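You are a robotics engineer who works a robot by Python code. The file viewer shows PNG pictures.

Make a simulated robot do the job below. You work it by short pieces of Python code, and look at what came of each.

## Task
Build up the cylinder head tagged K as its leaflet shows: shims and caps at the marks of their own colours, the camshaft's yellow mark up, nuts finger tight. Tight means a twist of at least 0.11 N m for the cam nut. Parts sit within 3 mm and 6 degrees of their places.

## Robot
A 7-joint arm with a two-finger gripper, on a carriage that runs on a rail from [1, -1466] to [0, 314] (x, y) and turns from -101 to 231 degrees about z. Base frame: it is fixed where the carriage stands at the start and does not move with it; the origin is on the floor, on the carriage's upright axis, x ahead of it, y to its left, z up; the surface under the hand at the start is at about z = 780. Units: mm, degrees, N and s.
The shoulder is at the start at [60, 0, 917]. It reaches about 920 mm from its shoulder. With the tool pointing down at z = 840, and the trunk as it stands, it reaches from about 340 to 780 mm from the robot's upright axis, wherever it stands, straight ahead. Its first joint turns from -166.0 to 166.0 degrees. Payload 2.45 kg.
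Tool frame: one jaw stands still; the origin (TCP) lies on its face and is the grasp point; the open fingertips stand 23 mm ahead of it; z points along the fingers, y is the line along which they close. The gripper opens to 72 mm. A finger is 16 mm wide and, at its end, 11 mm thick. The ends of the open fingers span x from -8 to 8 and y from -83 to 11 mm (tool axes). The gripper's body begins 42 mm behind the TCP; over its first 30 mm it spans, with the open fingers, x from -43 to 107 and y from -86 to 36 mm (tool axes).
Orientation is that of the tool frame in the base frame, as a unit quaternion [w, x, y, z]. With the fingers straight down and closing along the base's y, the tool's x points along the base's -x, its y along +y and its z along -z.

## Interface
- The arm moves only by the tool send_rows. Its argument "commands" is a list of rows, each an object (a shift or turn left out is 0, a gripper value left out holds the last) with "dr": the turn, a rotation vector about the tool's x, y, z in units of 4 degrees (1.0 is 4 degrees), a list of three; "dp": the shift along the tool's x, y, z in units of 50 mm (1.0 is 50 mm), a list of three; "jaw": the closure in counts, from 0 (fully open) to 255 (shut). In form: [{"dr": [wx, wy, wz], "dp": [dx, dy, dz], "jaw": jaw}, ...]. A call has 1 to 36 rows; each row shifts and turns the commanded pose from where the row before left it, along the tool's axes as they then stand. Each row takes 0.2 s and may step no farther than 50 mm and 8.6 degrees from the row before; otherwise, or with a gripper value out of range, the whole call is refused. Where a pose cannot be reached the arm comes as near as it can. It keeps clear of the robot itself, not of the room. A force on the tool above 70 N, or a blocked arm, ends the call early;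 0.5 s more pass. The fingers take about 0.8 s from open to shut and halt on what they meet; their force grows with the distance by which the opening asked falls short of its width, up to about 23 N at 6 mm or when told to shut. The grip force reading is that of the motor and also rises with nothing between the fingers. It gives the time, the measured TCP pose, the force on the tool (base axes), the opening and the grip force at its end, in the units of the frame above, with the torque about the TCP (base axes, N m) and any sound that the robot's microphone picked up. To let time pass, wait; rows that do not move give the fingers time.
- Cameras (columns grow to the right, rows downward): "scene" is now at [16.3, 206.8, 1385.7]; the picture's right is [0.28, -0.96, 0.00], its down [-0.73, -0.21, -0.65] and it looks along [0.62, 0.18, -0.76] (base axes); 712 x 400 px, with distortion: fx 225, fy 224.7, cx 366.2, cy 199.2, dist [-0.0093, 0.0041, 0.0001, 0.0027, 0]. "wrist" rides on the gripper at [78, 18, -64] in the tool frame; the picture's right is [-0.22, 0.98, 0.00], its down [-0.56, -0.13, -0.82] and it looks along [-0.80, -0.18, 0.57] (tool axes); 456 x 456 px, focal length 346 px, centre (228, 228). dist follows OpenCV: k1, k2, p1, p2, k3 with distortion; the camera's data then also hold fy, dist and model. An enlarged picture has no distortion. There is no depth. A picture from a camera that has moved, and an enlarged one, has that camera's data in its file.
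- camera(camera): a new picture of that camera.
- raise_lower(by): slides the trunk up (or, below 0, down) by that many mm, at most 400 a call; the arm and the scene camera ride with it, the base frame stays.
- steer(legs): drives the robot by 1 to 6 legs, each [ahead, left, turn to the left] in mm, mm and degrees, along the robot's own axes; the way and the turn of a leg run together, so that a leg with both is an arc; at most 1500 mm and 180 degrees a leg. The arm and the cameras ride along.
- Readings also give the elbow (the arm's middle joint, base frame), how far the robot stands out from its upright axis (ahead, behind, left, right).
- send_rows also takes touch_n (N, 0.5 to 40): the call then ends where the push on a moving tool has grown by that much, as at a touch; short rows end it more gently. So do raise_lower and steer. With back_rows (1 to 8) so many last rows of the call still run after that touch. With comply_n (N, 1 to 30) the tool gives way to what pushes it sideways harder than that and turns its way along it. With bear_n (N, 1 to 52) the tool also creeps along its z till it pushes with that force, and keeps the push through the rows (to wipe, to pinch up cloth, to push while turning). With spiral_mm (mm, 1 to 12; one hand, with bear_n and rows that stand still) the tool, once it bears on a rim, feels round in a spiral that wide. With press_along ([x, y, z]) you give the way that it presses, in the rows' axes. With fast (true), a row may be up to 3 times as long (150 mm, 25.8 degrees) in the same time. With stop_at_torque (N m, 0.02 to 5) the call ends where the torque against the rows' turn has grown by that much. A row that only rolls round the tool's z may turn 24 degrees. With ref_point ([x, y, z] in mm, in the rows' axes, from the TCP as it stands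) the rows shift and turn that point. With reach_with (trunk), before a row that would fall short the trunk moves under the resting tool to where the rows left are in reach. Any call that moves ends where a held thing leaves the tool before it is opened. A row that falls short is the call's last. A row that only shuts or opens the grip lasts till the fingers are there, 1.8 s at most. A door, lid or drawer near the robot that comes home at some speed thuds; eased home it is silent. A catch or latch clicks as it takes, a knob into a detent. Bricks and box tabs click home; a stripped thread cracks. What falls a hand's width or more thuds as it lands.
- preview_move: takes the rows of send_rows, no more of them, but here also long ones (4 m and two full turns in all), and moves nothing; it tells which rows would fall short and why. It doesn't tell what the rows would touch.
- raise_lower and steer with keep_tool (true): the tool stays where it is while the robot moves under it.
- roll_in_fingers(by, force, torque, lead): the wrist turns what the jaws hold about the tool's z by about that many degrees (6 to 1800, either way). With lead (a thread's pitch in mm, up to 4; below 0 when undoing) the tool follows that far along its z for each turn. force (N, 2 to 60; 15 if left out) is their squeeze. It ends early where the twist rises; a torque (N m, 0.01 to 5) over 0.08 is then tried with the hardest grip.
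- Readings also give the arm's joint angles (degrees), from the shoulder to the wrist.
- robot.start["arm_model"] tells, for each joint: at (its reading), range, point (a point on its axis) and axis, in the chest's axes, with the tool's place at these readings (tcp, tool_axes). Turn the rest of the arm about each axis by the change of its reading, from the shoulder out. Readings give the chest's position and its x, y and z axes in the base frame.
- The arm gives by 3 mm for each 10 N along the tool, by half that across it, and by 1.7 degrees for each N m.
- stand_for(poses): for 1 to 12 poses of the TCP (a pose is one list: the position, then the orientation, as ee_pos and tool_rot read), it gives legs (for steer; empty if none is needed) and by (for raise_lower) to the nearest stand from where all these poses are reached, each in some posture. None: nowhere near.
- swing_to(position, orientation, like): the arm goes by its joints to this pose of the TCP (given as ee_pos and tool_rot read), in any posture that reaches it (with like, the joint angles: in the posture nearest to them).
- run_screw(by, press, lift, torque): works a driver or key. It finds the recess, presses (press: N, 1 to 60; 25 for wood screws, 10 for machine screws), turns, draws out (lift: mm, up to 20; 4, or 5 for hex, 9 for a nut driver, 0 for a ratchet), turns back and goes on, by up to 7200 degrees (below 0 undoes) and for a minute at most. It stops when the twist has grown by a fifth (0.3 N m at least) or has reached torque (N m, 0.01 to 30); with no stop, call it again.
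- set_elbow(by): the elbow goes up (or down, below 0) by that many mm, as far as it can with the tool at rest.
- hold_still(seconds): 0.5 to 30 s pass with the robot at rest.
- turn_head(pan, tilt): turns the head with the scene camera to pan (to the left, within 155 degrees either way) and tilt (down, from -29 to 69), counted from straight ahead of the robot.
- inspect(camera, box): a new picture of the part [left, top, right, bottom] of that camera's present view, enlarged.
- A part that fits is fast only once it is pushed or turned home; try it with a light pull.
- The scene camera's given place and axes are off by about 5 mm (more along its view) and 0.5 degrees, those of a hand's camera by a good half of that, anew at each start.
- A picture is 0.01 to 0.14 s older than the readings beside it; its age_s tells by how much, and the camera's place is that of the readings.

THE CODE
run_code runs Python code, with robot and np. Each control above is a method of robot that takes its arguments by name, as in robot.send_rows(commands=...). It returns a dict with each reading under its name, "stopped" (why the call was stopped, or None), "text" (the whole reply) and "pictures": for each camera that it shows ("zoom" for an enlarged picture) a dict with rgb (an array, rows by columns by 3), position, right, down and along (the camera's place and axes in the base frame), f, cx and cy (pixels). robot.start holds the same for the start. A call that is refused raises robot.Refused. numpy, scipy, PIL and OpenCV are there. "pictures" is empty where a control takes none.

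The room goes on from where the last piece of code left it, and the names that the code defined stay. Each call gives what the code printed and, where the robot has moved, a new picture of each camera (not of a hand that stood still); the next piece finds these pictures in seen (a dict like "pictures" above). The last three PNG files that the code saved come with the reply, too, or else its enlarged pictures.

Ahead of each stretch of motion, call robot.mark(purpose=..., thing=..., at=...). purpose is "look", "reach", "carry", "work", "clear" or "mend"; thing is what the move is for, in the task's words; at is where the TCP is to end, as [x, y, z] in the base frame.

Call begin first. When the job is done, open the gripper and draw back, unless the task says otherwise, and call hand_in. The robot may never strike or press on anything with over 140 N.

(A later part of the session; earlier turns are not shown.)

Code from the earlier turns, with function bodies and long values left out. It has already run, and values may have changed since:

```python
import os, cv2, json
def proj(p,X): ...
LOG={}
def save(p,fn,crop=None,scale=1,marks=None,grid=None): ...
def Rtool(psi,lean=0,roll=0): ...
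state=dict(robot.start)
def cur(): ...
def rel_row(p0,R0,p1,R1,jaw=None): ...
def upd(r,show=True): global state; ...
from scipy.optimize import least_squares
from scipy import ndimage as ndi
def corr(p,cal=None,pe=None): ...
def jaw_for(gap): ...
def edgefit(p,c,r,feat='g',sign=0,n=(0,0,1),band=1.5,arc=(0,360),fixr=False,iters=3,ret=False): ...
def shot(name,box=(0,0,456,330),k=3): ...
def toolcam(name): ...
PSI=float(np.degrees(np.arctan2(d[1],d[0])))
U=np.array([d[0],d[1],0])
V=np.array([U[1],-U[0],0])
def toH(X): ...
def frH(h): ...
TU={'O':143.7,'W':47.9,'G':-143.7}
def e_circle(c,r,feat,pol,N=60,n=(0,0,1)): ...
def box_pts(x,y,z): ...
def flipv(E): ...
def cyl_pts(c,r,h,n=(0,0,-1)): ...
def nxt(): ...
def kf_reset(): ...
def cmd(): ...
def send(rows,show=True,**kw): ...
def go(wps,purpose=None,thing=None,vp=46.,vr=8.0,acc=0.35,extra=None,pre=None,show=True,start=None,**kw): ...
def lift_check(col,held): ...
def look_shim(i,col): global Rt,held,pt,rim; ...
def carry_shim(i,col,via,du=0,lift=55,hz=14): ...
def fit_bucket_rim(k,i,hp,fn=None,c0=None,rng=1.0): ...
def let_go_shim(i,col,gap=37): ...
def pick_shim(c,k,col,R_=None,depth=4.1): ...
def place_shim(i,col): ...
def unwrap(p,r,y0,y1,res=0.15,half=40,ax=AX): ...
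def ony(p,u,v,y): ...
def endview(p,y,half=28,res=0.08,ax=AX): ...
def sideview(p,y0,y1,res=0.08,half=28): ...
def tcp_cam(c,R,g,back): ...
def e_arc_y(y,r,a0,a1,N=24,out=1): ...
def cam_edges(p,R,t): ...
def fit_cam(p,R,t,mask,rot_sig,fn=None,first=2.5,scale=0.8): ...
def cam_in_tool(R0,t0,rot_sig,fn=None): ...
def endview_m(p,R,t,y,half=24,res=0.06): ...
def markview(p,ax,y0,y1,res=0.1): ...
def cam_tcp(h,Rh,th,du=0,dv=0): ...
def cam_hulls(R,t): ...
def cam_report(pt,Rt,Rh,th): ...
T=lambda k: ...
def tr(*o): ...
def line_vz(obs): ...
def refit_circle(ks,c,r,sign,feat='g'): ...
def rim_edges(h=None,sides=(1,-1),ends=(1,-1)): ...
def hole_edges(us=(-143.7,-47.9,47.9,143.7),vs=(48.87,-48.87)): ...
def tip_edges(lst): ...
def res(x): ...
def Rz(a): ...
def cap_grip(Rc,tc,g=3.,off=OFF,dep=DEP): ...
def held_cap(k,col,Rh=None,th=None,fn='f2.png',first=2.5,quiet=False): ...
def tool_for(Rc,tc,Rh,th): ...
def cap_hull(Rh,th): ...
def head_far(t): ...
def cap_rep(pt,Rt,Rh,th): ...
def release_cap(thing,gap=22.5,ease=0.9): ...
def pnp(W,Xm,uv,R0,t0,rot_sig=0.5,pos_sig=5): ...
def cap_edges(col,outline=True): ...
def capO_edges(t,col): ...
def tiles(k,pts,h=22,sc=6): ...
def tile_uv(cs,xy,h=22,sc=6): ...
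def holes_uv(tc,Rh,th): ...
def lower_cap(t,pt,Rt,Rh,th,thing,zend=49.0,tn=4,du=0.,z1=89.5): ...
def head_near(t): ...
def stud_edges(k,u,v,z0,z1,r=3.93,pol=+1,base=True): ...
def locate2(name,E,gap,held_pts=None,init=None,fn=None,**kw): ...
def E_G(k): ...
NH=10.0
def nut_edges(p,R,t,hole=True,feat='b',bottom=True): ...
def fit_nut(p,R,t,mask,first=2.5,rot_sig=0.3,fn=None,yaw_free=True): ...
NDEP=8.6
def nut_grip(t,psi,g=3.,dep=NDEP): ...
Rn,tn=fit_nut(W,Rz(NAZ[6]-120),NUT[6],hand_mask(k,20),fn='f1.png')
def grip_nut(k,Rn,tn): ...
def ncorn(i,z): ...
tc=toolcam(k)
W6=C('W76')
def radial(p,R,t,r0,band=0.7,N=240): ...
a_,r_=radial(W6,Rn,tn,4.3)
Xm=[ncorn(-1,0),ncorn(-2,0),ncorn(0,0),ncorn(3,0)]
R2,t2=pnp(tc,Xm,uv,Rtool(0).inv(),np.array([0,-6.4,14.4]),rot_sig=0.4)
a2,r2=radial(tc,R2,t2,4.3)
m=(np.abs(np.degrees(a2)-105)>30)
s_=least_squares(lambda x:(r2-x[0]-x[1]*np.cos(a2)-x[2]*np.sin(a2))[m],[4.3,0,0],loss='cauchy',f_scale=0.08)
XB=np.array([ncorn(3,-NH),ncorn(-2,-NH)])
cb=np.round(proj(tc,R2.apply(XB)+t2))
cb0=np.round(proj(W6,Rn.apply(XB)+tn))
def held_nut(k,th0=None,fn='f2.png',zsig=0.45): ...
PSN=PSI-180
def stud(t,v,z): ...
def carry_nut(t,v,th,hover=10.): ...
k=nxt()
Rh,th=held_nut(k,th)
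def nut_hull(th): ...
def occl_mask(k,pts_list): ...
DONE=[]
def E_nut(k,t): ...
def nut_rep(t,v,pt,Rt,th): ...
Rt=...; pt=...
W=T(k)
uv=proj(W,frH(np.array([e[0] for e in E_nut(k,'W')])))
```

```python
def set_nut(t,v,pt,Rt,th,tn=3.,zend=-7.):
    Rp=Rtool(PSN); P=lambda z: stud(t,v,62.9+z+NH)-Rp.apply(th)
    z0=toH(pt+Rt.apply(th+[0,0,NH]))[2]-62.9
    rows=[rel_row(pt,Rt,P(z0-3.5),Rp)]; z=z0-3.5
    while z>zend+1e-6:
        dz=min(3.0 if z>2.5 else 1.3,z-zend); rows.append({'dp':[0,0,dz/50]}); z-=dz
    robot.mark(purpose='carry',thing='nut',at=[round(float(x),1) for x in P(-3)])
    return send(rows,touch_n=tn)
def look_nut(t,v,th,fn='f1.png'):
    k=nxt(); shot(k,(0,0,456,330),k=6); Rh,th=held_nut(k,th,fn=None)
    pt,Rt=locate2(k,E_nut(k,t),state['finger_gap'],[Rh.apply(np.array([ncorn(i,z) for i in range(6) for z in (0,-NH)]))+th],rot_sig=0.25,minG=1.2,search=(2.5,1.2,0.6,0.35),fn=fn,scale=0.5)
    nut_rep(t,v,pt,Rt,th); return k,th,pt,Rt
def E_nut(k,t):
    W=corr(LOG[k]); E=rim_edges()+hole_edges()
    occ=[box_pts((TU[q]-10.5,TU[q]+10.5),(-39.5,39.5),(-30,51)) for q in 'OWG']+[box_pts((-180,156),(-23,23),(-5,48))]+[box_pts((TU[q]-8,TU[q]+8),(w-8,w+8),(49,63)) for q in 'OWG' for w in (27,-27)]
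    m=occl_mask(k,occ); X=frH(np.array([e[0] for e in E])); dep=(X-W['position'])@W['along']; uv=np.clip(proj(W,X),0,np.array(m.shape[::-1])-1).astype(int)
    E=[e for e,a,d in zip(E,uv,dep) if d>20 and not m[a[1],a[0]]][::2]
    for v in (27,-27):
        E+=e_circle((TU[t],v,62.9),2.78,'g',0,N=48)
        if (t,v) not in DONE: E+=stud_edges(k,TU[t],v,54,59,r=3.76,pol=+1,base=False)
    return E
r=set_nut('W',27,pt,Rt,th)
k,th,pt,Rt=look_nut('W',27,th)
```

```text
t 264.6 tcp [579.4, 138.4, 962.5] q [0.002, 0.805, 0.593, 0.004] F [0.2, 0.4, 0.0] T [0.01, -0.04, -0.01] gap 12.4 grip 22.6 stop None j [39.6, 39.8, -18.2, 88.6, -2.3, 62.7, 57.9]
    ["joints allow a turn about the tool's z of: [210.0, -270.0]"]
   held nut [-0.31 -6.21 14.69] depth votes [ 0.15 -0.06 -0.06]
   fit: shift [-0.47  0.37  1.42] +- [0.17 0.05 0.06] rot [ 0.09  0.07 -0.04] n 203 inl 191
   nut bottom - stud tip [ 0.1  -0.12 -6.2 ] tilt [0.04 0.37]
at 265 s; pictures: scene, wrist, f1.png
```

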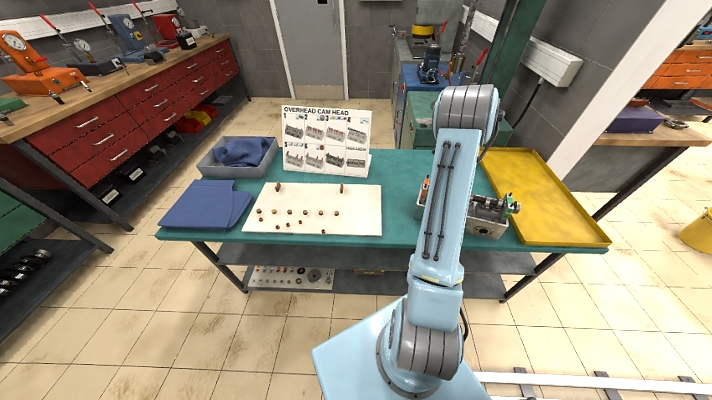

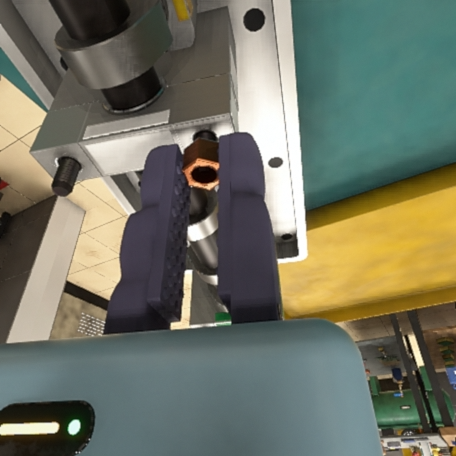

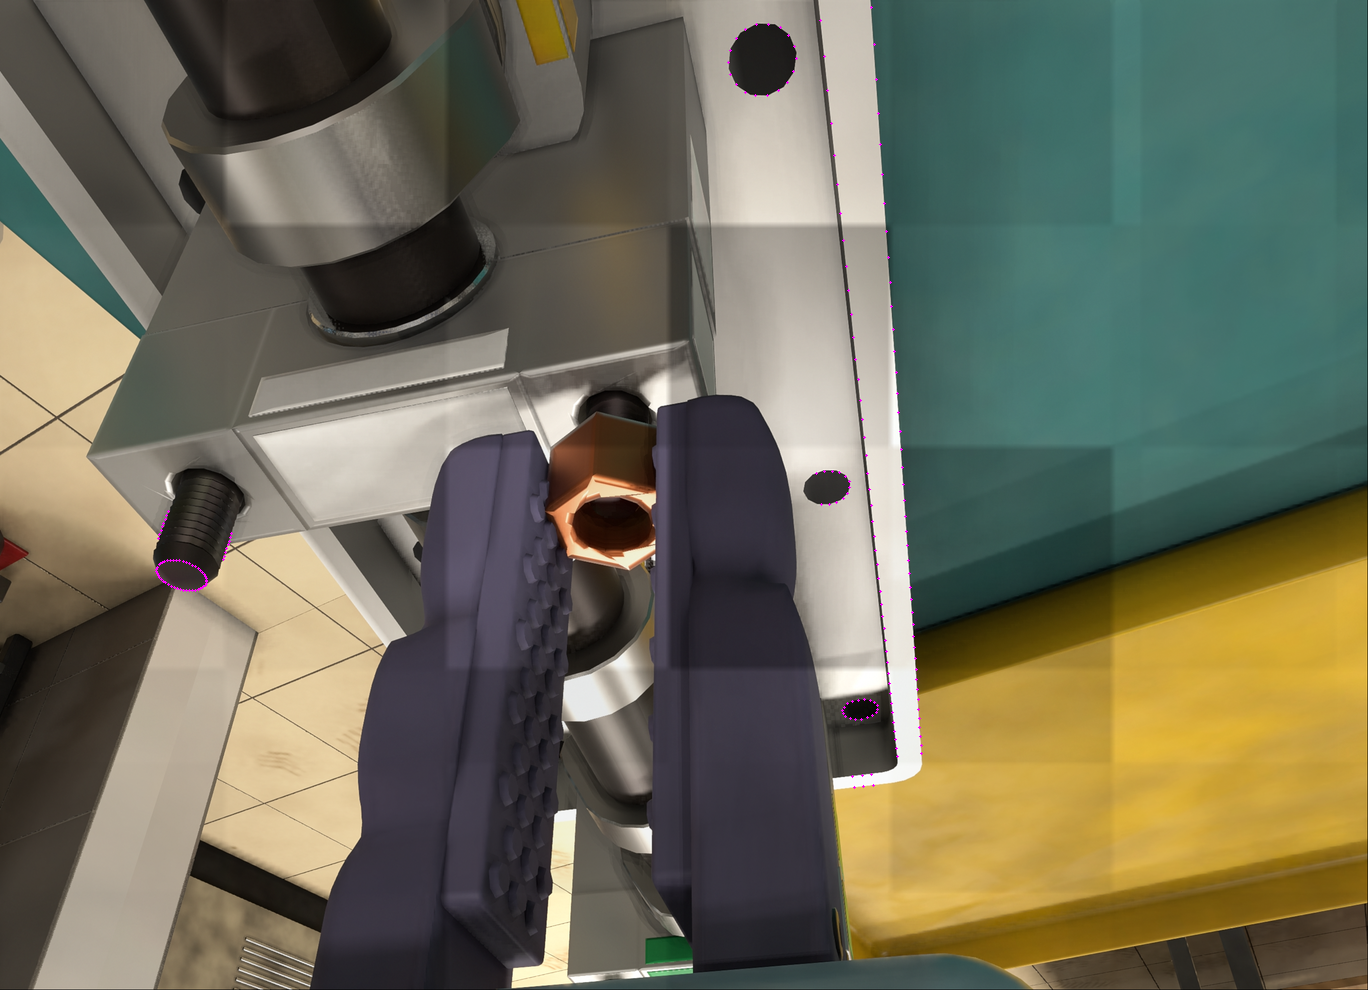

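```python
p0,R0=cmd(); robot.mark(purpose='carry',thing='nut',at=[round(float(x),1) for x in p0-[0,0,4]])
r=send([{'dp':[0,0,1.1/50]}]*7,touch_n=3)
k,th,pt,Rt=look_nut('W',27,th)
```

```text
t 266.2 tcp [579.6, 138.2, 958.1] q [0.001, 0.805, 0.594, 0.002] F [-0.4, -1.0, 1.0] T [-0.01, 0.05, 0.03] gap 12.4 grip 22.8 stop stopped in row 5: the force on the tool changed by as much as was asked; the commanded pose now lies on the row's line, as far along as the tool got j [39.6, 40.2, -18.1, 88.8, -2.0, 62.1, 58.0]
    ["joints allow a turn about the tool's z of: [210.0, -270.0]", "stopped in row 5: the force on the tool changed by as much as was asked; the commanded pose now lies on the row's line, as far along as the tool got"]
   held nut [-0.37 -6.2  14.88] depth votes [ 0.32 -0.28 -0.  ]
   fit: shift [-0.08 -0.48 -0.33] +- [0.16 0.05 0.06] rot [ 0.14 -0.05  0.01] n 206 inl 193
   nut bottom - stud tip [ -0.34  -0.14 -10.52] tilt [0.03 0.35]
at 266 s; pictures: scene, wrist, f1.png
```

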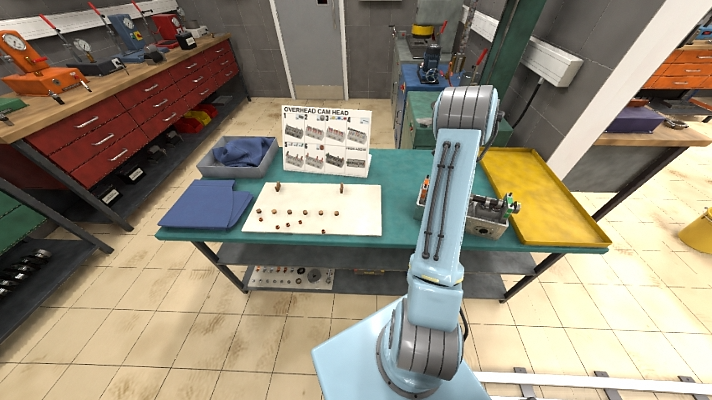

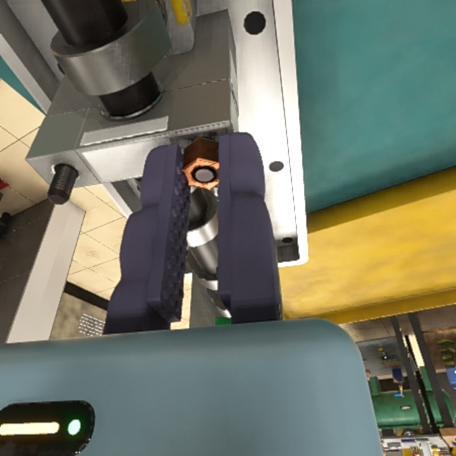

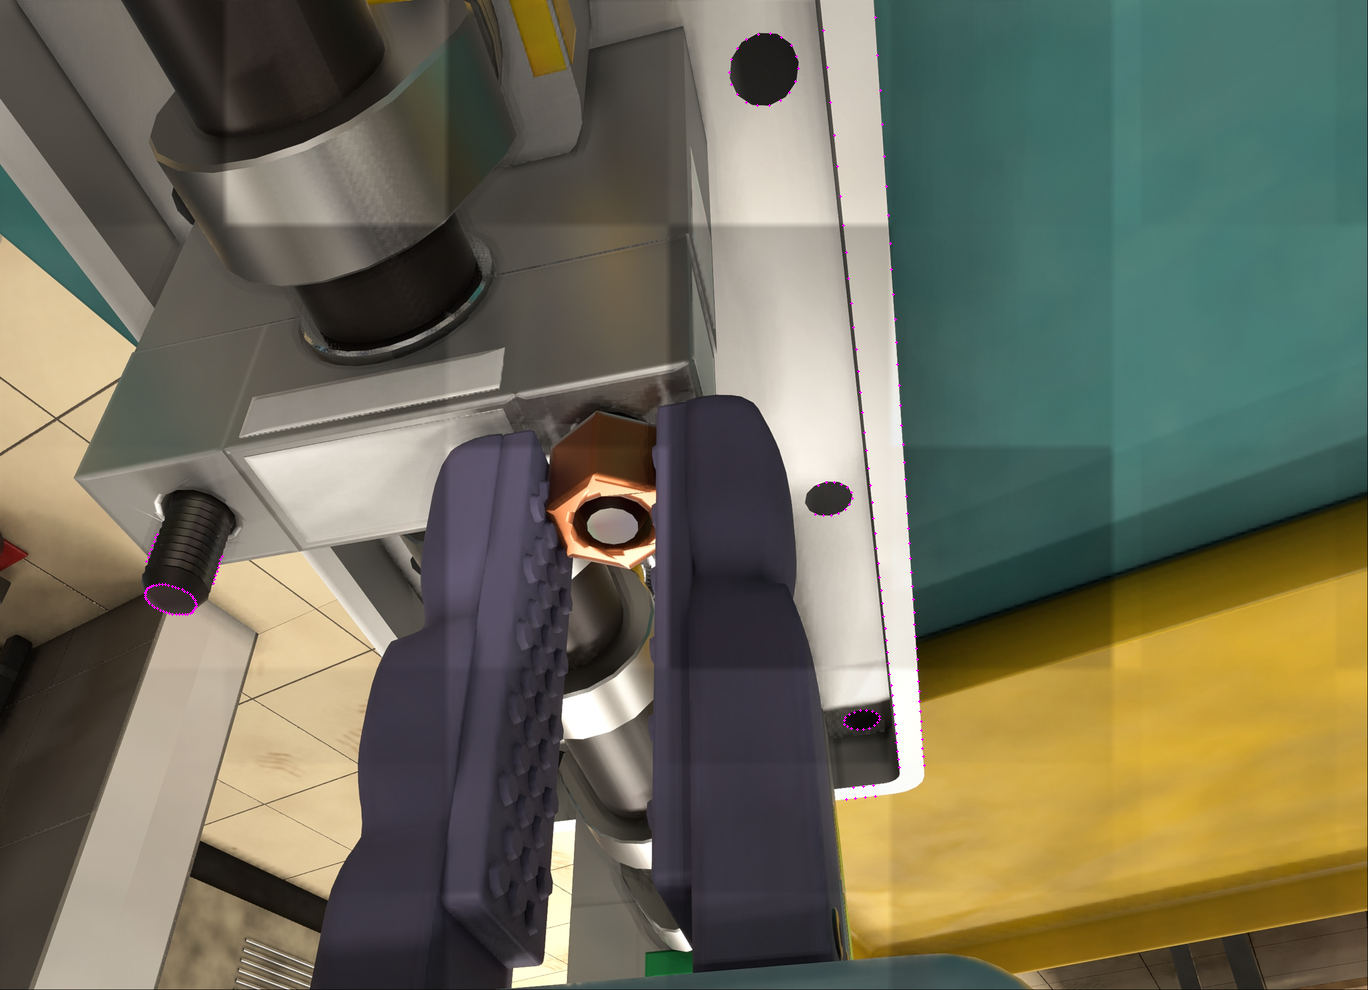

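```python
p0,R0=cmd(); robot.mark(purpose='work',thing='nut',at=[round(float(x),1) for x in p0-[0,0,2.5]])
r=upd(robot.roll_in_fingers(by=180,force=15,torque=0.16,lead=1.25)); kf_reset(); print(r['text'])
p,R=cur(); print(R.as_euler('ZYX',degrees=True),toH(p+R.apply([0,-r['finger_gap']/2,0])))
k=nxt(); shot(k,(0,0,456,330),k=6); save(LOG[k],'f1.png',scale=0.5)
```

```text
t 274.3 tcp [568.3, 142.1, 958.2] q [0.0, -0.592, 0.806, -0.002] F [0.5, -0.3, -0.3] T [-0.03, -0.01, 0.01] gap 21.1 grip 0.1 stop None j [10.4, 80.6, -98.2, 91.9, 39.0, 120.6, 172.9]
    ['mean force: [-0.67, -0.95, -0.13]', 'fingers rolled: 180.0', 'strokes: 2']
clock: 274.3
ee_pos: [568.3, 142.1, 958.2]
tool_rot: [0.0, -0.592, 0.806, -0.002]
force: [0.5, -0.3, -0.3]
mean force: [-0.67, -0.95, -0.13]
wrist_torque: [-0.03, -0.01, 0.01]
finger_gap: 21.1
grip_force: 0.1
joint angles: [10.4, 80.6, -98.2, 91.9, 39.0, 120.6, 172.9]
elbow: [441.0, 438.1, 1089.9]
trunk travel left (down, up): [-500.0, 90.0]
robot x, y, heading: [-0.3, 314.0, 30.2]
stands out: [520.0, 1103.0, 248.0, 1776.0]
chest position: [0.2, 308.0, 1016.9]
chest axes: [[0.864, 0.5036, 0.0], [-0.5036, 0.864, 0.0], [0.0, 0.0, 1.0]]
head pan, tilt: [-28.0, 45.9]
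fingers rolled: 180.0
strokes: 2
[-107.41   -0.14 -179.82] [48.67 30.85 77.45]
at 274 s; pictures: scene, wrist, f1.png
```

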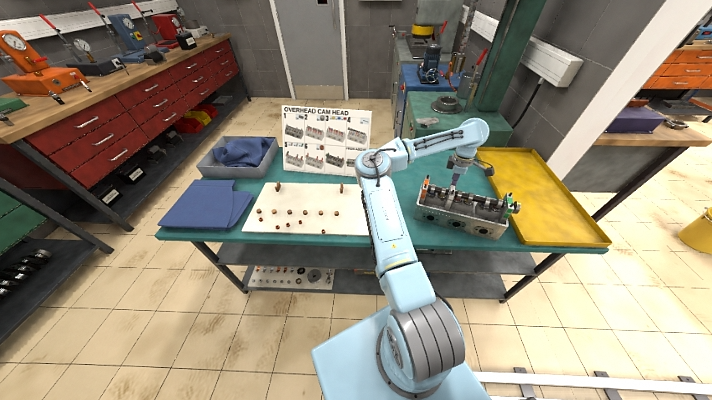

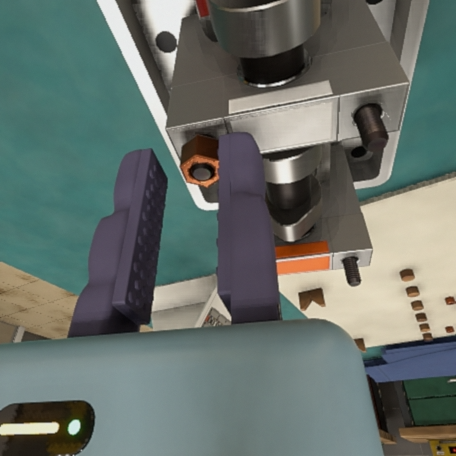

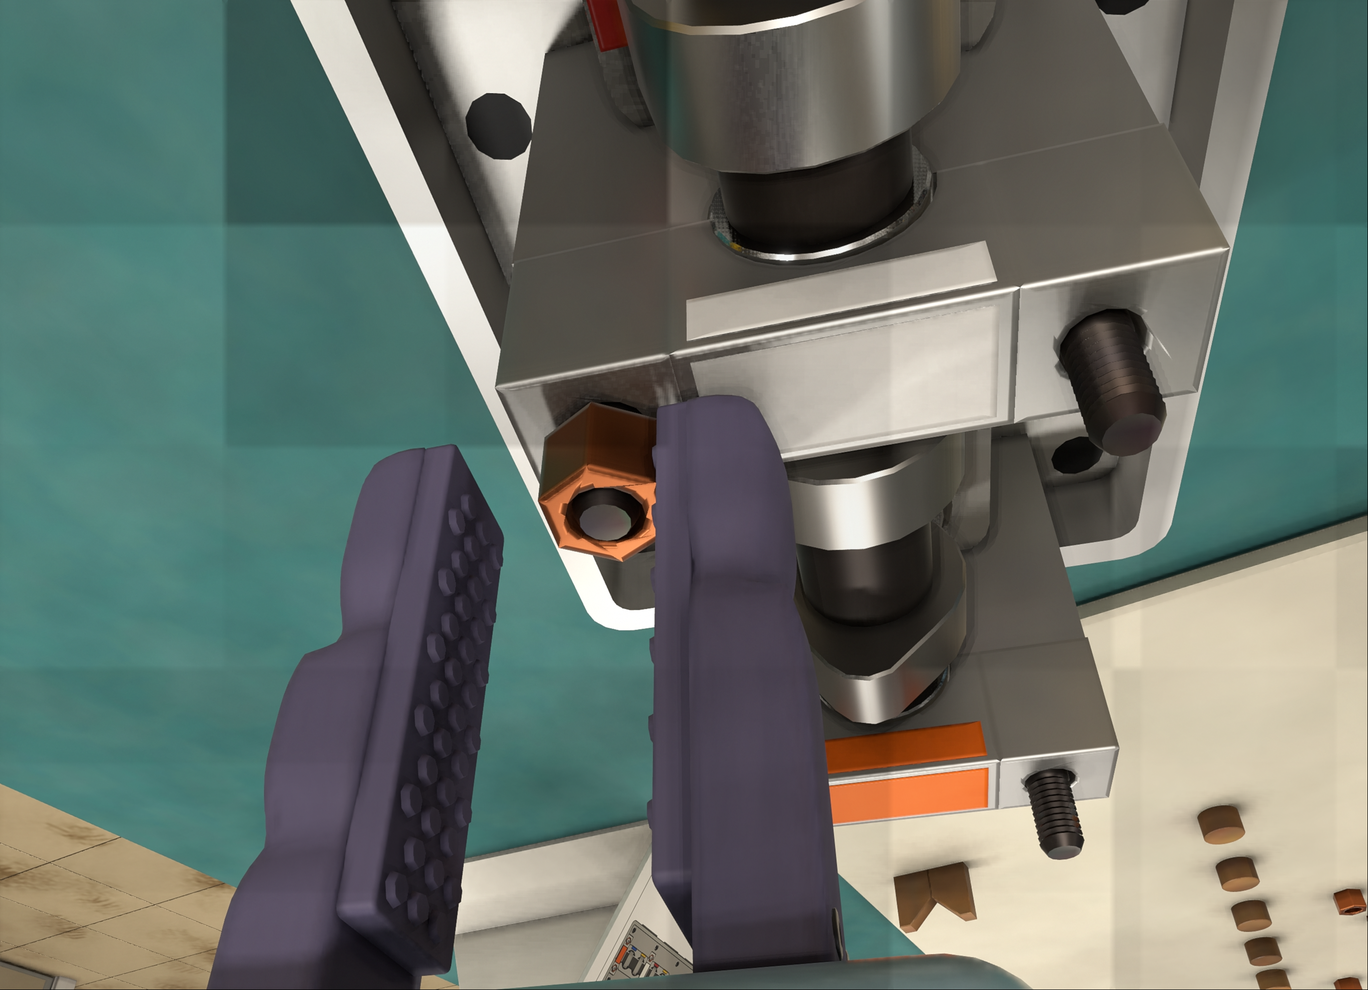

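```python
pt,Rt=locate2(k,E_nut(k,'W'),21,None,rot_sig=0.25,minG=1.2,search=(2.5,1.2,0.6,0.35))
def nut_on_stud(k,t,v,z0,az0,fn=None):
    """height of the nut's bottom over the cap, and its corner azimuth"""
    W=T(k); R=Rz(az0); c=stud(t,v,z0+NH+49.72)
    for band in (1.2,0.7,0.5):
        a2,r2=radial(W,R,c,4.31,band); cam=R.inv().apply(W['position']-c); ac=np.arctan2(cam[1],cam[0]); m=np.cos(a2-ac)>-0.2
        x=least_squares(lambda x:(r2-4.31-x[0]*np.cos(a2)-x[1]*np.sin(a2))[m],[0,0],loss='cauchy',f_scale=0.1).x
        d=np.hypot(*cam[:2]); along=x@cam[:2]/d; side=x@[-cam[1],cam[0]]/d; c=c+[0,0,-along*cam[2]/d]
    z=toH(c)[2]-NH-49.72; print('   nut bottom over cap %.2f side %.2f'%(z,side))
    if fn:
        uv=proj(W,R.apply(np.array([e[0] for e in nut_edges(W,R,c)]))+c); m_=uv.mean(0); save(W,fn,crop=(m_[0]-230,m_[1]-230,m_[0]+230,m_[1]+230),scale=1.5,marks=uv)
    return z
nut_on_stud(k,'W',27,2.1,72.6,'f2.png')
ax=Rt.inv().apply(stud('W',27,toH(pt)[2])-pt); print('stud axis in tool',ax,'tips over cap',toH(pt)[2]-23-49.72)
p0,R0=cmd(); robot.mark(purpose='work',thing='nut',at=[round(float(x),1) for x in p0])
rows=[{'dp':[ax[0]/50,(ax[1]+10.5)/50,0]}]
r=send(rows); 
r=send([{'dr':[0,0,-6]}]*15,ref_point=[0,-10.5,0]); kf_reset(); print(r['elbow'])
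```

```text
fit: shift [1.37 1.5  1.35] +- [0.06 0.07 0.06] rot [-0.29  0.01 -0.02] n 163 inl 148
   nut bottom over cap 2.36 side 0.10
stud axis in tool [ 0.69 -6.64  0.02] tips over cap 4.4605382415088854
t 274.9 tcp [563.8, 141.6, 959.0] q [0.0, -0.592, 0.806, -0.002] F [0.1, -0.5, -0.2] T [0.01, 0.03, -0.02] gap 21.1 grip 0.1 stop None j [10.2, 81.6, -99.3, 93.0, 39.0, 122.1, 171.1]
    ["joints allow a turn about the tool's z of: [30.0, -360.0]"]
Traceback (most recent call last):
  File "code137", line 18, in <module>
    r=send([{'dr':[0,0,-6]}]*15,ref_point=[0,-10.5,0]); kf_reset(); print(r['elbow'])
  File "code42", line 17, in send
    r=upd(robot.send_rows(commands=rows,**kw),show)
          ~~~~~~~~~~~~~~~^^^^^^^^^^^^^^^^^^^^
Refused: row 1 steps farther than a row can; nothing moved
at 275 s; pictures: scene, wrist, f2.png
```

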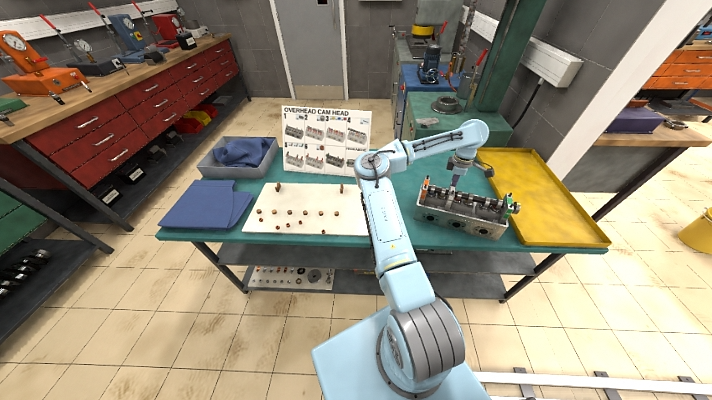

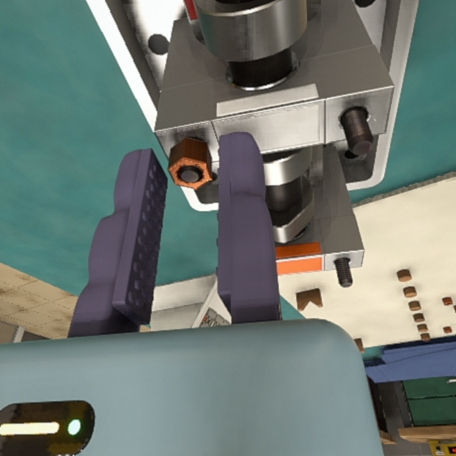

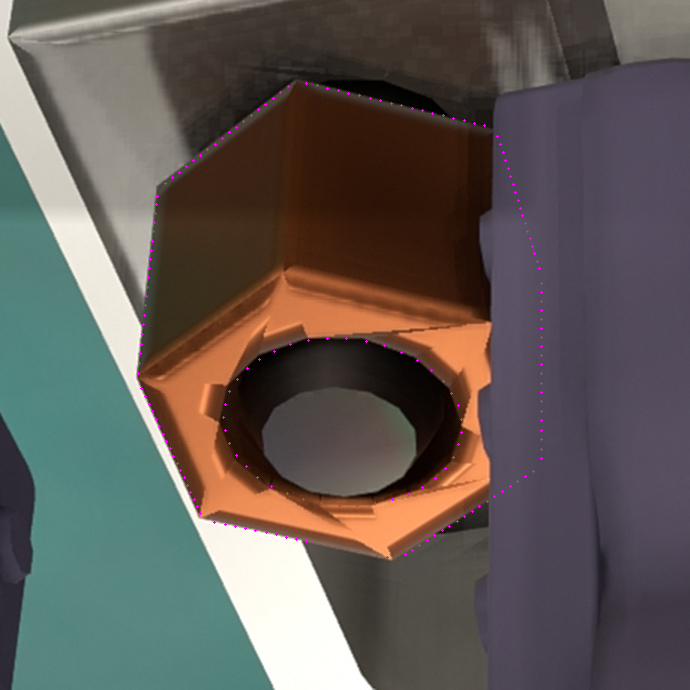

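```python
am=robot.start['arm_model']; print(am if len(str(am))<2500 else str(am)[:2500])
def protrusion(k,th0):
    """stud tip over the nut's top, from the two circles, in the tool frame"""
    tc=toolcam(k); R=Rtool(0).inv(); c=np.array(th0,float); cam=tc['position']
    for band in (1.2,0.7,0.5):
        a2,r2=radial(tc,R,c,4.31,band); m=(np.cos(a2-np.radians(165))>-0.35)&(np.abs(np.degrees(a2)-100)>32)
        x=least_squares(lambda x:(r2-4.31-x[0]*np.cos(a2)-x[1]*np.sin(a2))[m],[0,0],loss='cauchy',f_scale=0.1).x; c=c+R.apply([x[0],x[1],0])
    best=None
    for h in np.arange(-0.5,4,0.5):
        cc,rr,q=edgefit(tc,c-[0,0,h],2.78,'g',0,band=0.5,fixr=True)
        if best is None or q>best[0]: best=(q,cc,h)
    q,cc,h=best; d=cc-cam; s_=((c-cam)[:2]@d[:2])/(d[:2]@d[:2]); X=cam+s_*d
    print('   protrusion %.2f side %.2f q %.2f'%(c[2]-X[2],np.linalg.norm((X-c)[:2]),q),'nut',c); return c[2]-X[2]
protrusion('W80',[-0.3,-6.2,14.7]); protrusion('W81',[0.69,-6.64,15.1])
```

```text
{'at': [-14.75, 16.44, 15.83, 73.86, -39.89, 109.87, -5.49], 'range': [[-164.0, 164.0], [-84.0, 118.0], [-147.0, 147.0], [2.0, 147.0], [-164.0, 164.0], [-164.0, 164.0], [-172.0, 172.0]], 'point': [[60.0, 0.0, -168.4], [60.0, 0.0, 0.0], [93.3, 8.8, 116.8], [202.6, 48.4, 378.9], [293.8, 97.5, 417.5], [484.8, 207.5, 418.7], [484.8, 207.5, 348.7]], 'axis': [[0.0, 0.0, -1.0], [-0.2546, 0.967, 0.0], [0.2737, 0.0721, 0.9591], [-0.498, 0.8637, 0.0772], [0.8665, 0.4991, 0.0051], [0.0836, 0.8621, -0.4998], [0.0002, 0.0004, -1.0]], 'slides': [False, False, False, False, False, False, False], 'tcp': [484.8, 207.6, 237.1], 'tool_axes': [[-1.0, 0.0008, -0.0002], [0.0008, 1.0, 0.0004], [0.0002, 0.0004, -1.0]]}
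   protrusion 0.26 side 0.00 q 1.00 nut [-0.2  -6.14 14.7 ]
   protrusion 0.89 side 0.03 q 1.00 nut [ 0.76 -6.69 15.1 ]
at 275 s; pictures: none, as the robot has not moved
```

```python
p0,R0=cmd(); c0=p0+R0.apply([0,-10.5,0]); psi0=R0.as_euler('ZYX',degrees=True)[0]+180
def arc_rows(p0,R0,c0,psi0,angs,hs,ys,jaws=None):
    rows=[];pp,Rp=p0,R0
    for i,(a,h,y) in enumerate(zip(angs,hs,ys)):
        R=Rtool(psi0+a); p=c0+[0,0,h]+R.apply([0,y,0]); rows.append(rel_row(pp,Rp,p,R,None if jaws is None else jaws[i])); pp,Rp=p,R
    return rows,pp,Rp
steps=np.array([6,14,22]+[24.5]*12+[22,20,16,12,9,5]); steps=steps*420/steps.sum(); angs=np.cumsum(steps)
hs=np.minimum(15,[6,12]+[15]*(len(angs)-2)); hs[-3:]=[14,13,12]
rows,pe,Re=arc_rows(p0,R0,c0,psi0,angs,hs,[10.5]*len(angs))
print(psi0,robot.preview_move(commands=rows)['text'])
```

```text
72.59439177666891 every row is in reach
at 275 s; pictures: scene, wrist
```

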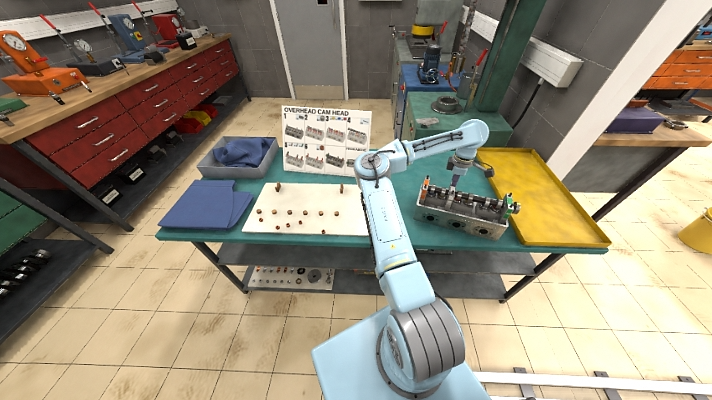

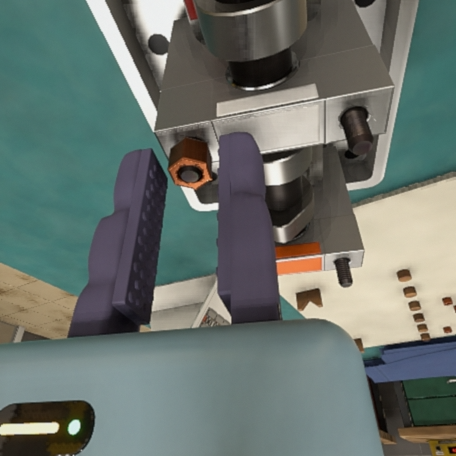

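```python
robot.mark(purpose='work',thing='nut',at=[round(float(x),1) for x in pe])
r=send(rows,fast=True); print(r['elbow'])
k=nxt(); shot(k,(0,0,456,330),k=6)
pt,Rt=locate2(k,E_nut(k,'W'),21,None,rot_sig=0.25,minG=1.2,search=(2.5,1.2,0.6,0.35),fn='f1.png',scale=0.5)
ax=Rt.inv().apply(stud('W',27,toH(pt)[2])-pt); print('stud axis in tool',ax,'tips over cap',toH(pt)[2]-23-49.72,'psi',Rt.as_euler('ZYX',degrees=True))
```

```text
t 279.4 tcp [567.5, 132.5, 970.5] q [-0.003, 0.916, -0.401, 0.001] F [-0.3, 0.3, -0.4] T [-0.04, 0.0, -0.02] gap 21.1 grip 0.1 stop None j [57.9, 37.1, 8.7, 90.6, -22.9, 61.6, -166.3]
    ["joints allow a turn about the tool's z of: [360.0, -30.0]"]
[298.9, 215.7, 1317.5]
   fit: shift [-0.51  0.83  0.16] +- [0.09 0.06 0.08] rot [-0.35 -0.13  0.14] n 202 inl 165
stud axis in tool [ -0.15 -10.69   0.07] tips over cap 16.727294885135876 psi [ -47.32    0.34 -179.64]
at 279 s; pictures: scene, wrist, f1.png
```

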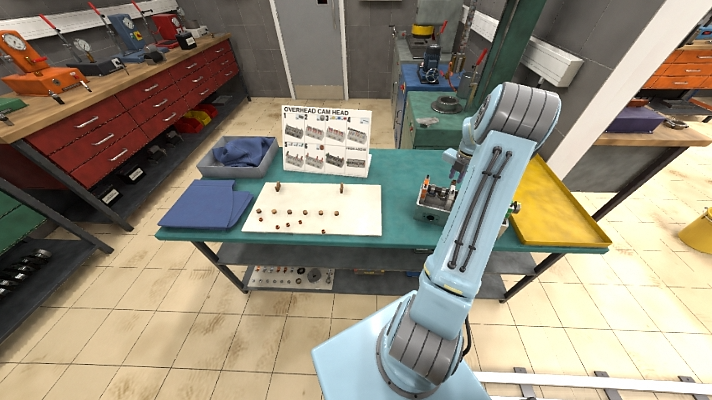

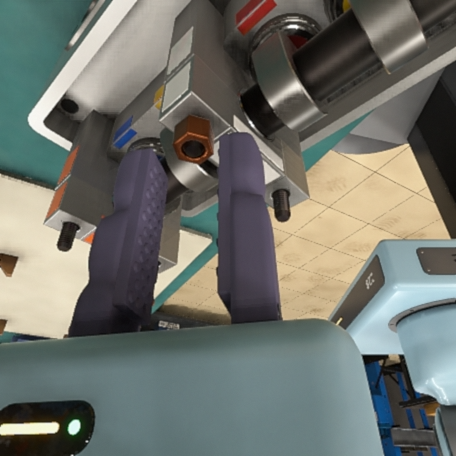

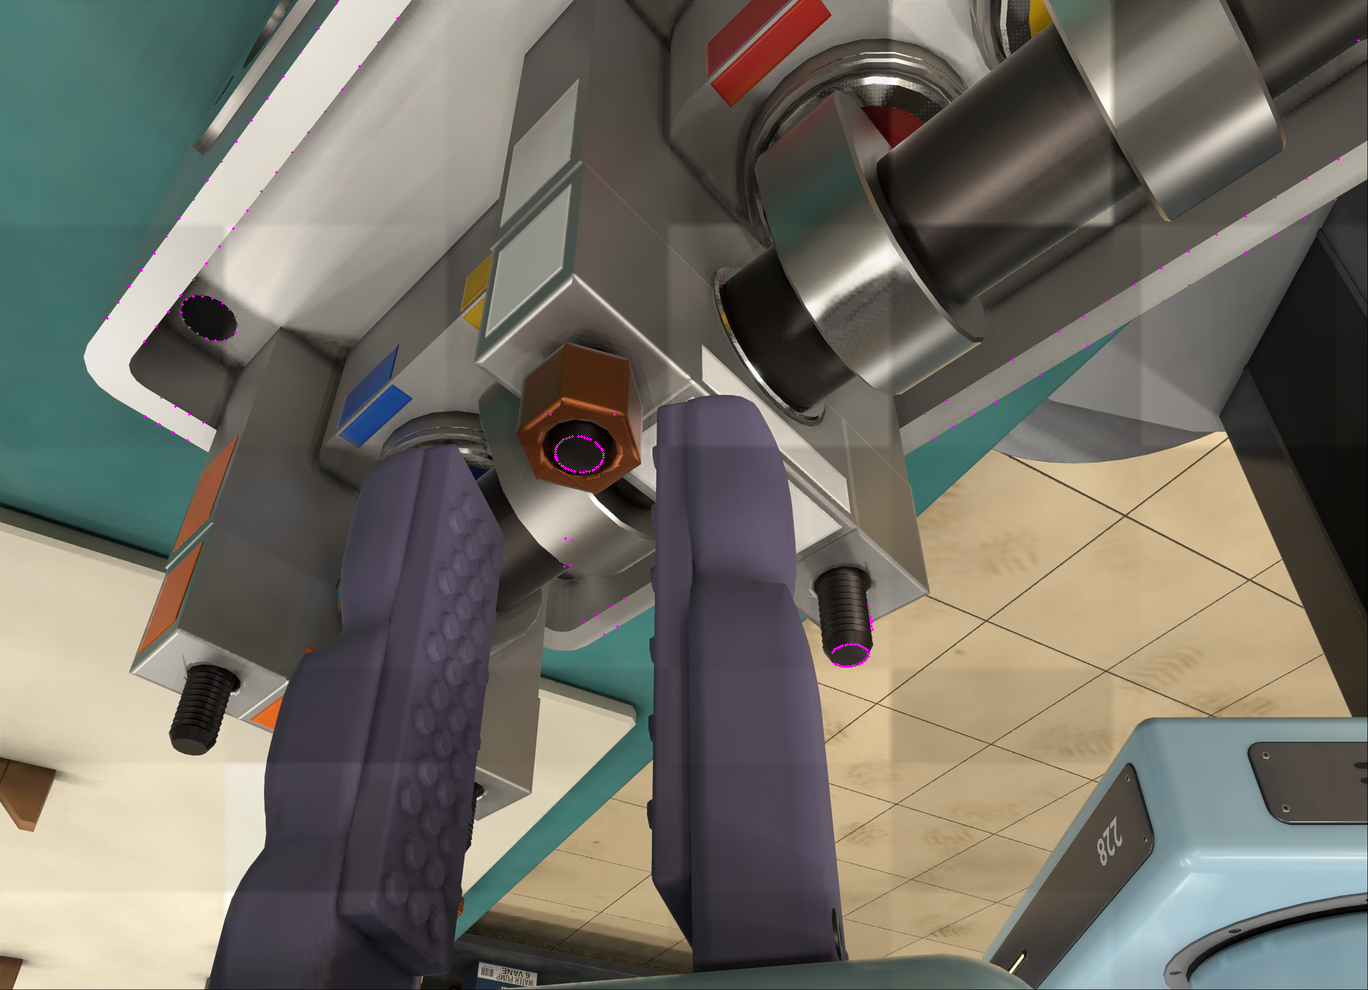

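```python
def down_on_nut(t,v,pt,Rt,psi,h,y=6.5):
    R=Rtool(psi); c=stud(t,v,49.72+h+1.7+23); z0=toH(pt)[2]-toH(c)[2]
    wps=[(c+[0,0,min(z0*0.6,5)]+R.apply([0,y+2.5,0]),R,None,3),(c+R.apply([0,y,0]),R,None)]
    return go(wps,'work','nut',vp=10,start=(pt,Rt))
def roll(by,torque=0.16,force=15):
    r=upd(robot.roll_in_fingers(by=by,force=force,torque=torque,lead=1.25)); kf_reset(); print('   elbow',r['elbow']); return r
def look_stud(t,v,fn='f1.png'):
    k=nxt(); shot(k,(0,0,456,330),k=6); g=state['finger_gap']
    pt,Rt=locate2(k,E_nut(k,t),g,None,rot_sig=0.25,minG=1.2,search=(2.5,1.2,0.6,0.35),fn=fn,scale=0.5)
    ax=Rt.inv().apply(stud(t,v,toH(pt)[2])-pt); print(k,'stud axis in tool',ax,'tips over cap %.2f'%(toH(pt)[2]-23-49.72),'psi',Rt.as_euler('ZYX',degrees=True)+[180,0,0])
    return k,pt,Rt
DONE=[('W',27)]
r=down_on_nut('W',27,pt,Rt,132.6,2.3)
r=roll(330)
k,pt,Rt=look_stud('W',27)
pr=protrusion(k,Rt.inv().apply(stud('W',27,49.72+1.15+NH)-pt))
```

```text
t 280.7 tcp [569.1, 135.5, 956.6] q [0.002, 0.916, -0.401, 0.002] F [-0.1, -0.1, 0.2] T [0.01, -0.03, -0.02] gap 21.1 grip 0.1 stop None j [60.2, 38.6, 13.2, 91.2, -26.9, 60.0, -161.5]
    ["joints allow a turn about the tool's z of: [360.0, -30.0]"]
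   rows 4 err [-0.57  0.55 -0.9 ] rot err [-0.3  -0.12  0.11]
t 301.2 tcp [574.6, 133.2, 957.0] q [0.011, 0.997, 0.074, 0.004] F [0.5, -1.6, 0.1] T [-0.02, -0.01, 0.01] gap 40.9 grip 0.1 stop None j [15.6, 55.7, -64.6, 90.1, 29.8, 80.4, 88.2]
    ['mean force: [0.47, -1.33, 0.09]', 'fingers rolled: 330.0', 'strokes: 3']
   elbow [394.2, 394.1, 1234.2]
   fit: shift [-0.04  0.75  0.32] +- [0.09 0.15 0.09] rot [ 0.15 -0.19  0.12] n 125 inl 115
W83 stud axis in tool [ 0.43 -5.99 -0.14] tips over cap 3.00 psi [188.52  -0.05 178.64]
   protrusion 1.98 side 0.05 q 0.86 nut [ 0.36 -6.37 14.7 ]
at 301 s; pictures: scene, wrist, f1.png
```

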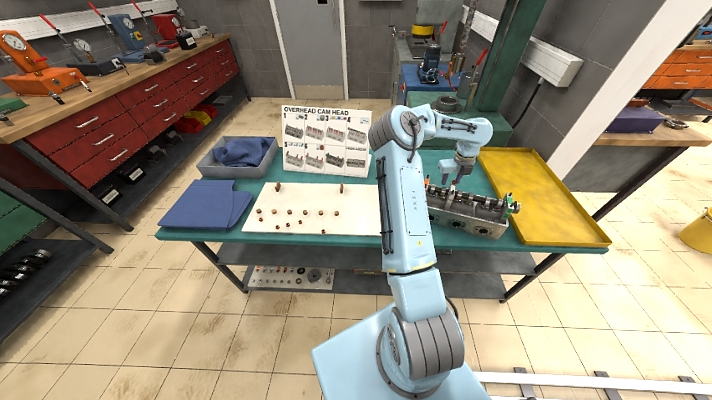

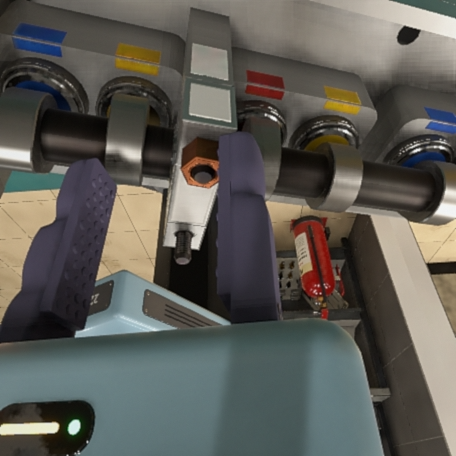

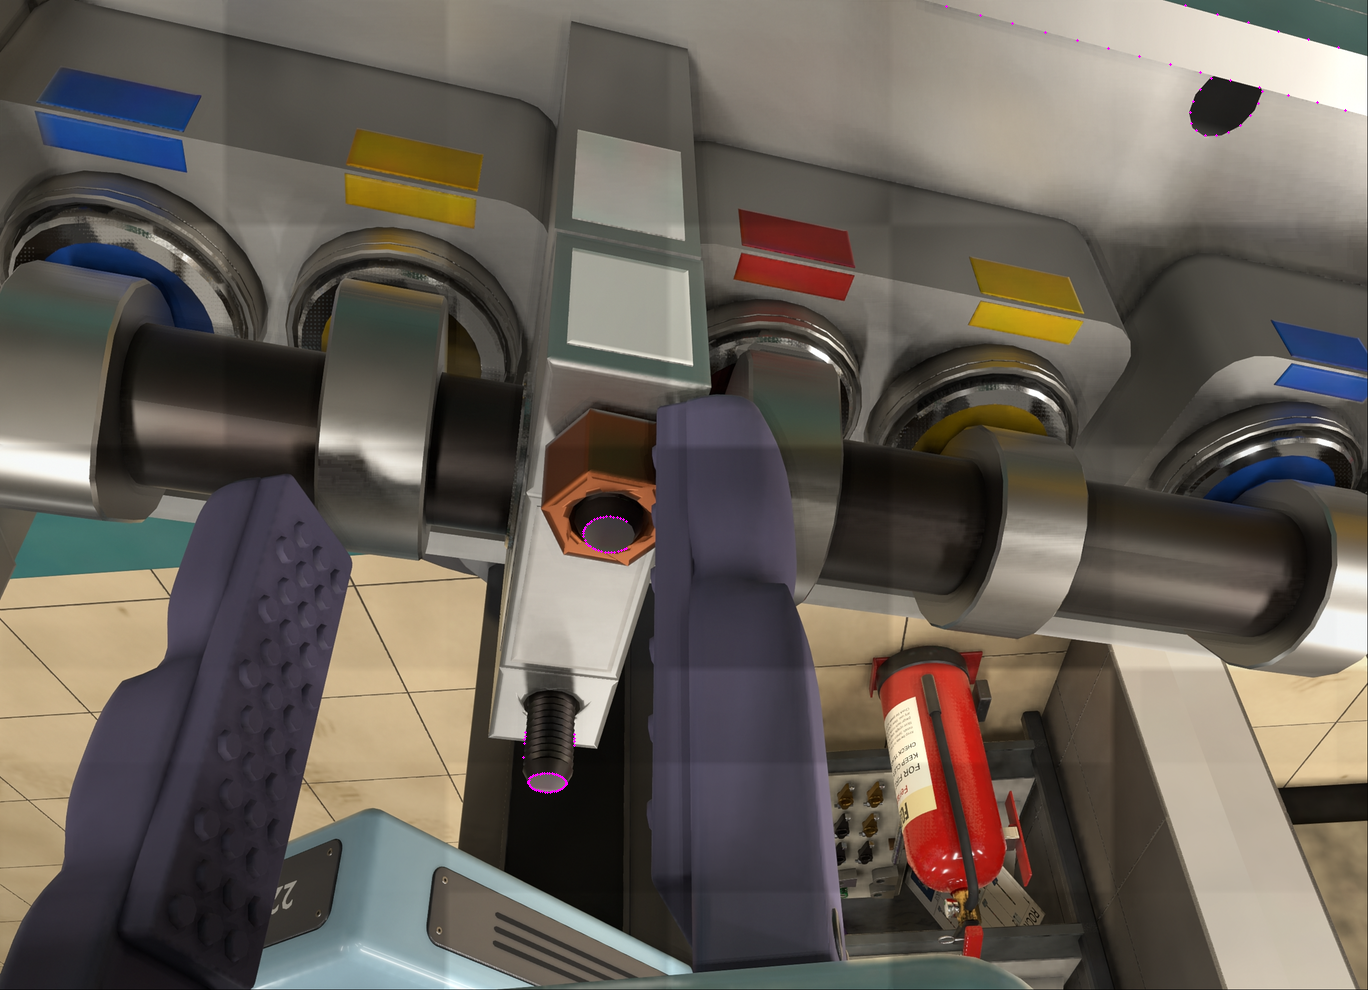

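```python
def psi_of(R): return (R.as_euler('ZYX',degrees=True)[0]+360)%360-180
def go_back(t,v,pt,Rt,back,h,psi_now=None,gap=23,yend=6.6):
    """open fingers back round the nut by 'back' degrees; h: nut bottom over the cap"""
    psi0=psi_of(Rt) if psi_now is None else psi_now; c=stud(t,v,49.72+h+1.7+23)
    ramp=[9,18]; tail=[19,13,7,2.5]; n=int(np.ceil((back-sum(ramp)-sum(tail))/25.)); st=ramp+[(back-sum(ramp)-sum(tail))/n]*n+tail
    angs=np.concatenate([[0],np.cumsum(st),[back]]); N=len(angs)
    ys=np.full(N,gap/2); ys[0]=gap/2-1.5; ys[-4:]=[gap/2-0.5,10,8.3,yend]; hs=np.full(N,2.5); hs[0]=1.5; hs[-4:]=[2,1.2,0.4,0]
    rows,pe,Re=arc_rows(pt,Rt,c,psi0,angs,hs,ys,[jaw_for(gap)]*N)
    tx=robot.preview_move(commands=rows)['text']; assert 'every row is in reach' in tx,tx
    robot.mark(purpose='work',thing='nut',at=[round(float(x),1) for x in pe])
    pre=[] if state['finger_gap']>18 else [{'jaw':jaw_for(gap)}]
    r=send(pre+rows,fast=True); print('   elbow',r['elbow']); return r
print(psi_of(Rt))
r=go_back('W',27,pt,Rt,300,1.2)
k,pt,Rt=look_stud('W',27)
pr=protrusion(k,Rt.inv().apply(stud('W',27,49.72+1.2+NH)-pt))
```

```text
-171.48399876488514
t 305.1 tcp [568.5, 135.7, 957.6] q [0.0, 0.901, -0.434, 0.001] F [-1.6, -0.4, 0.4] T [-0.01, 0.03, 0.01] gap 23.0 grip 0.0 stop None j [63.7, 39.2, 18.5, 91.0, -31.1, 60.9, -154.6]
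    ["joints allow a turn about the tool's z of: [360.0, -30.0]"]
   elbow [297.0, 195.2, 1307.8]
   fit: shift [-0.53  1.8   1.09] +- [0.09 0.06 0.07] rot [-0.35 -0.2   0.01] n 202 inl 164
W84 stud axis in tool [ 0.   -6.7   0.02] tips over cap 3.69 psi [ 128.38    0.24 -179.82]
   protrusion 1.93 side 0.00 q 0.86 nut [ 0.03 -6.65 15.51]
at 305 s; pictures: scene, wrist, f1.png
```

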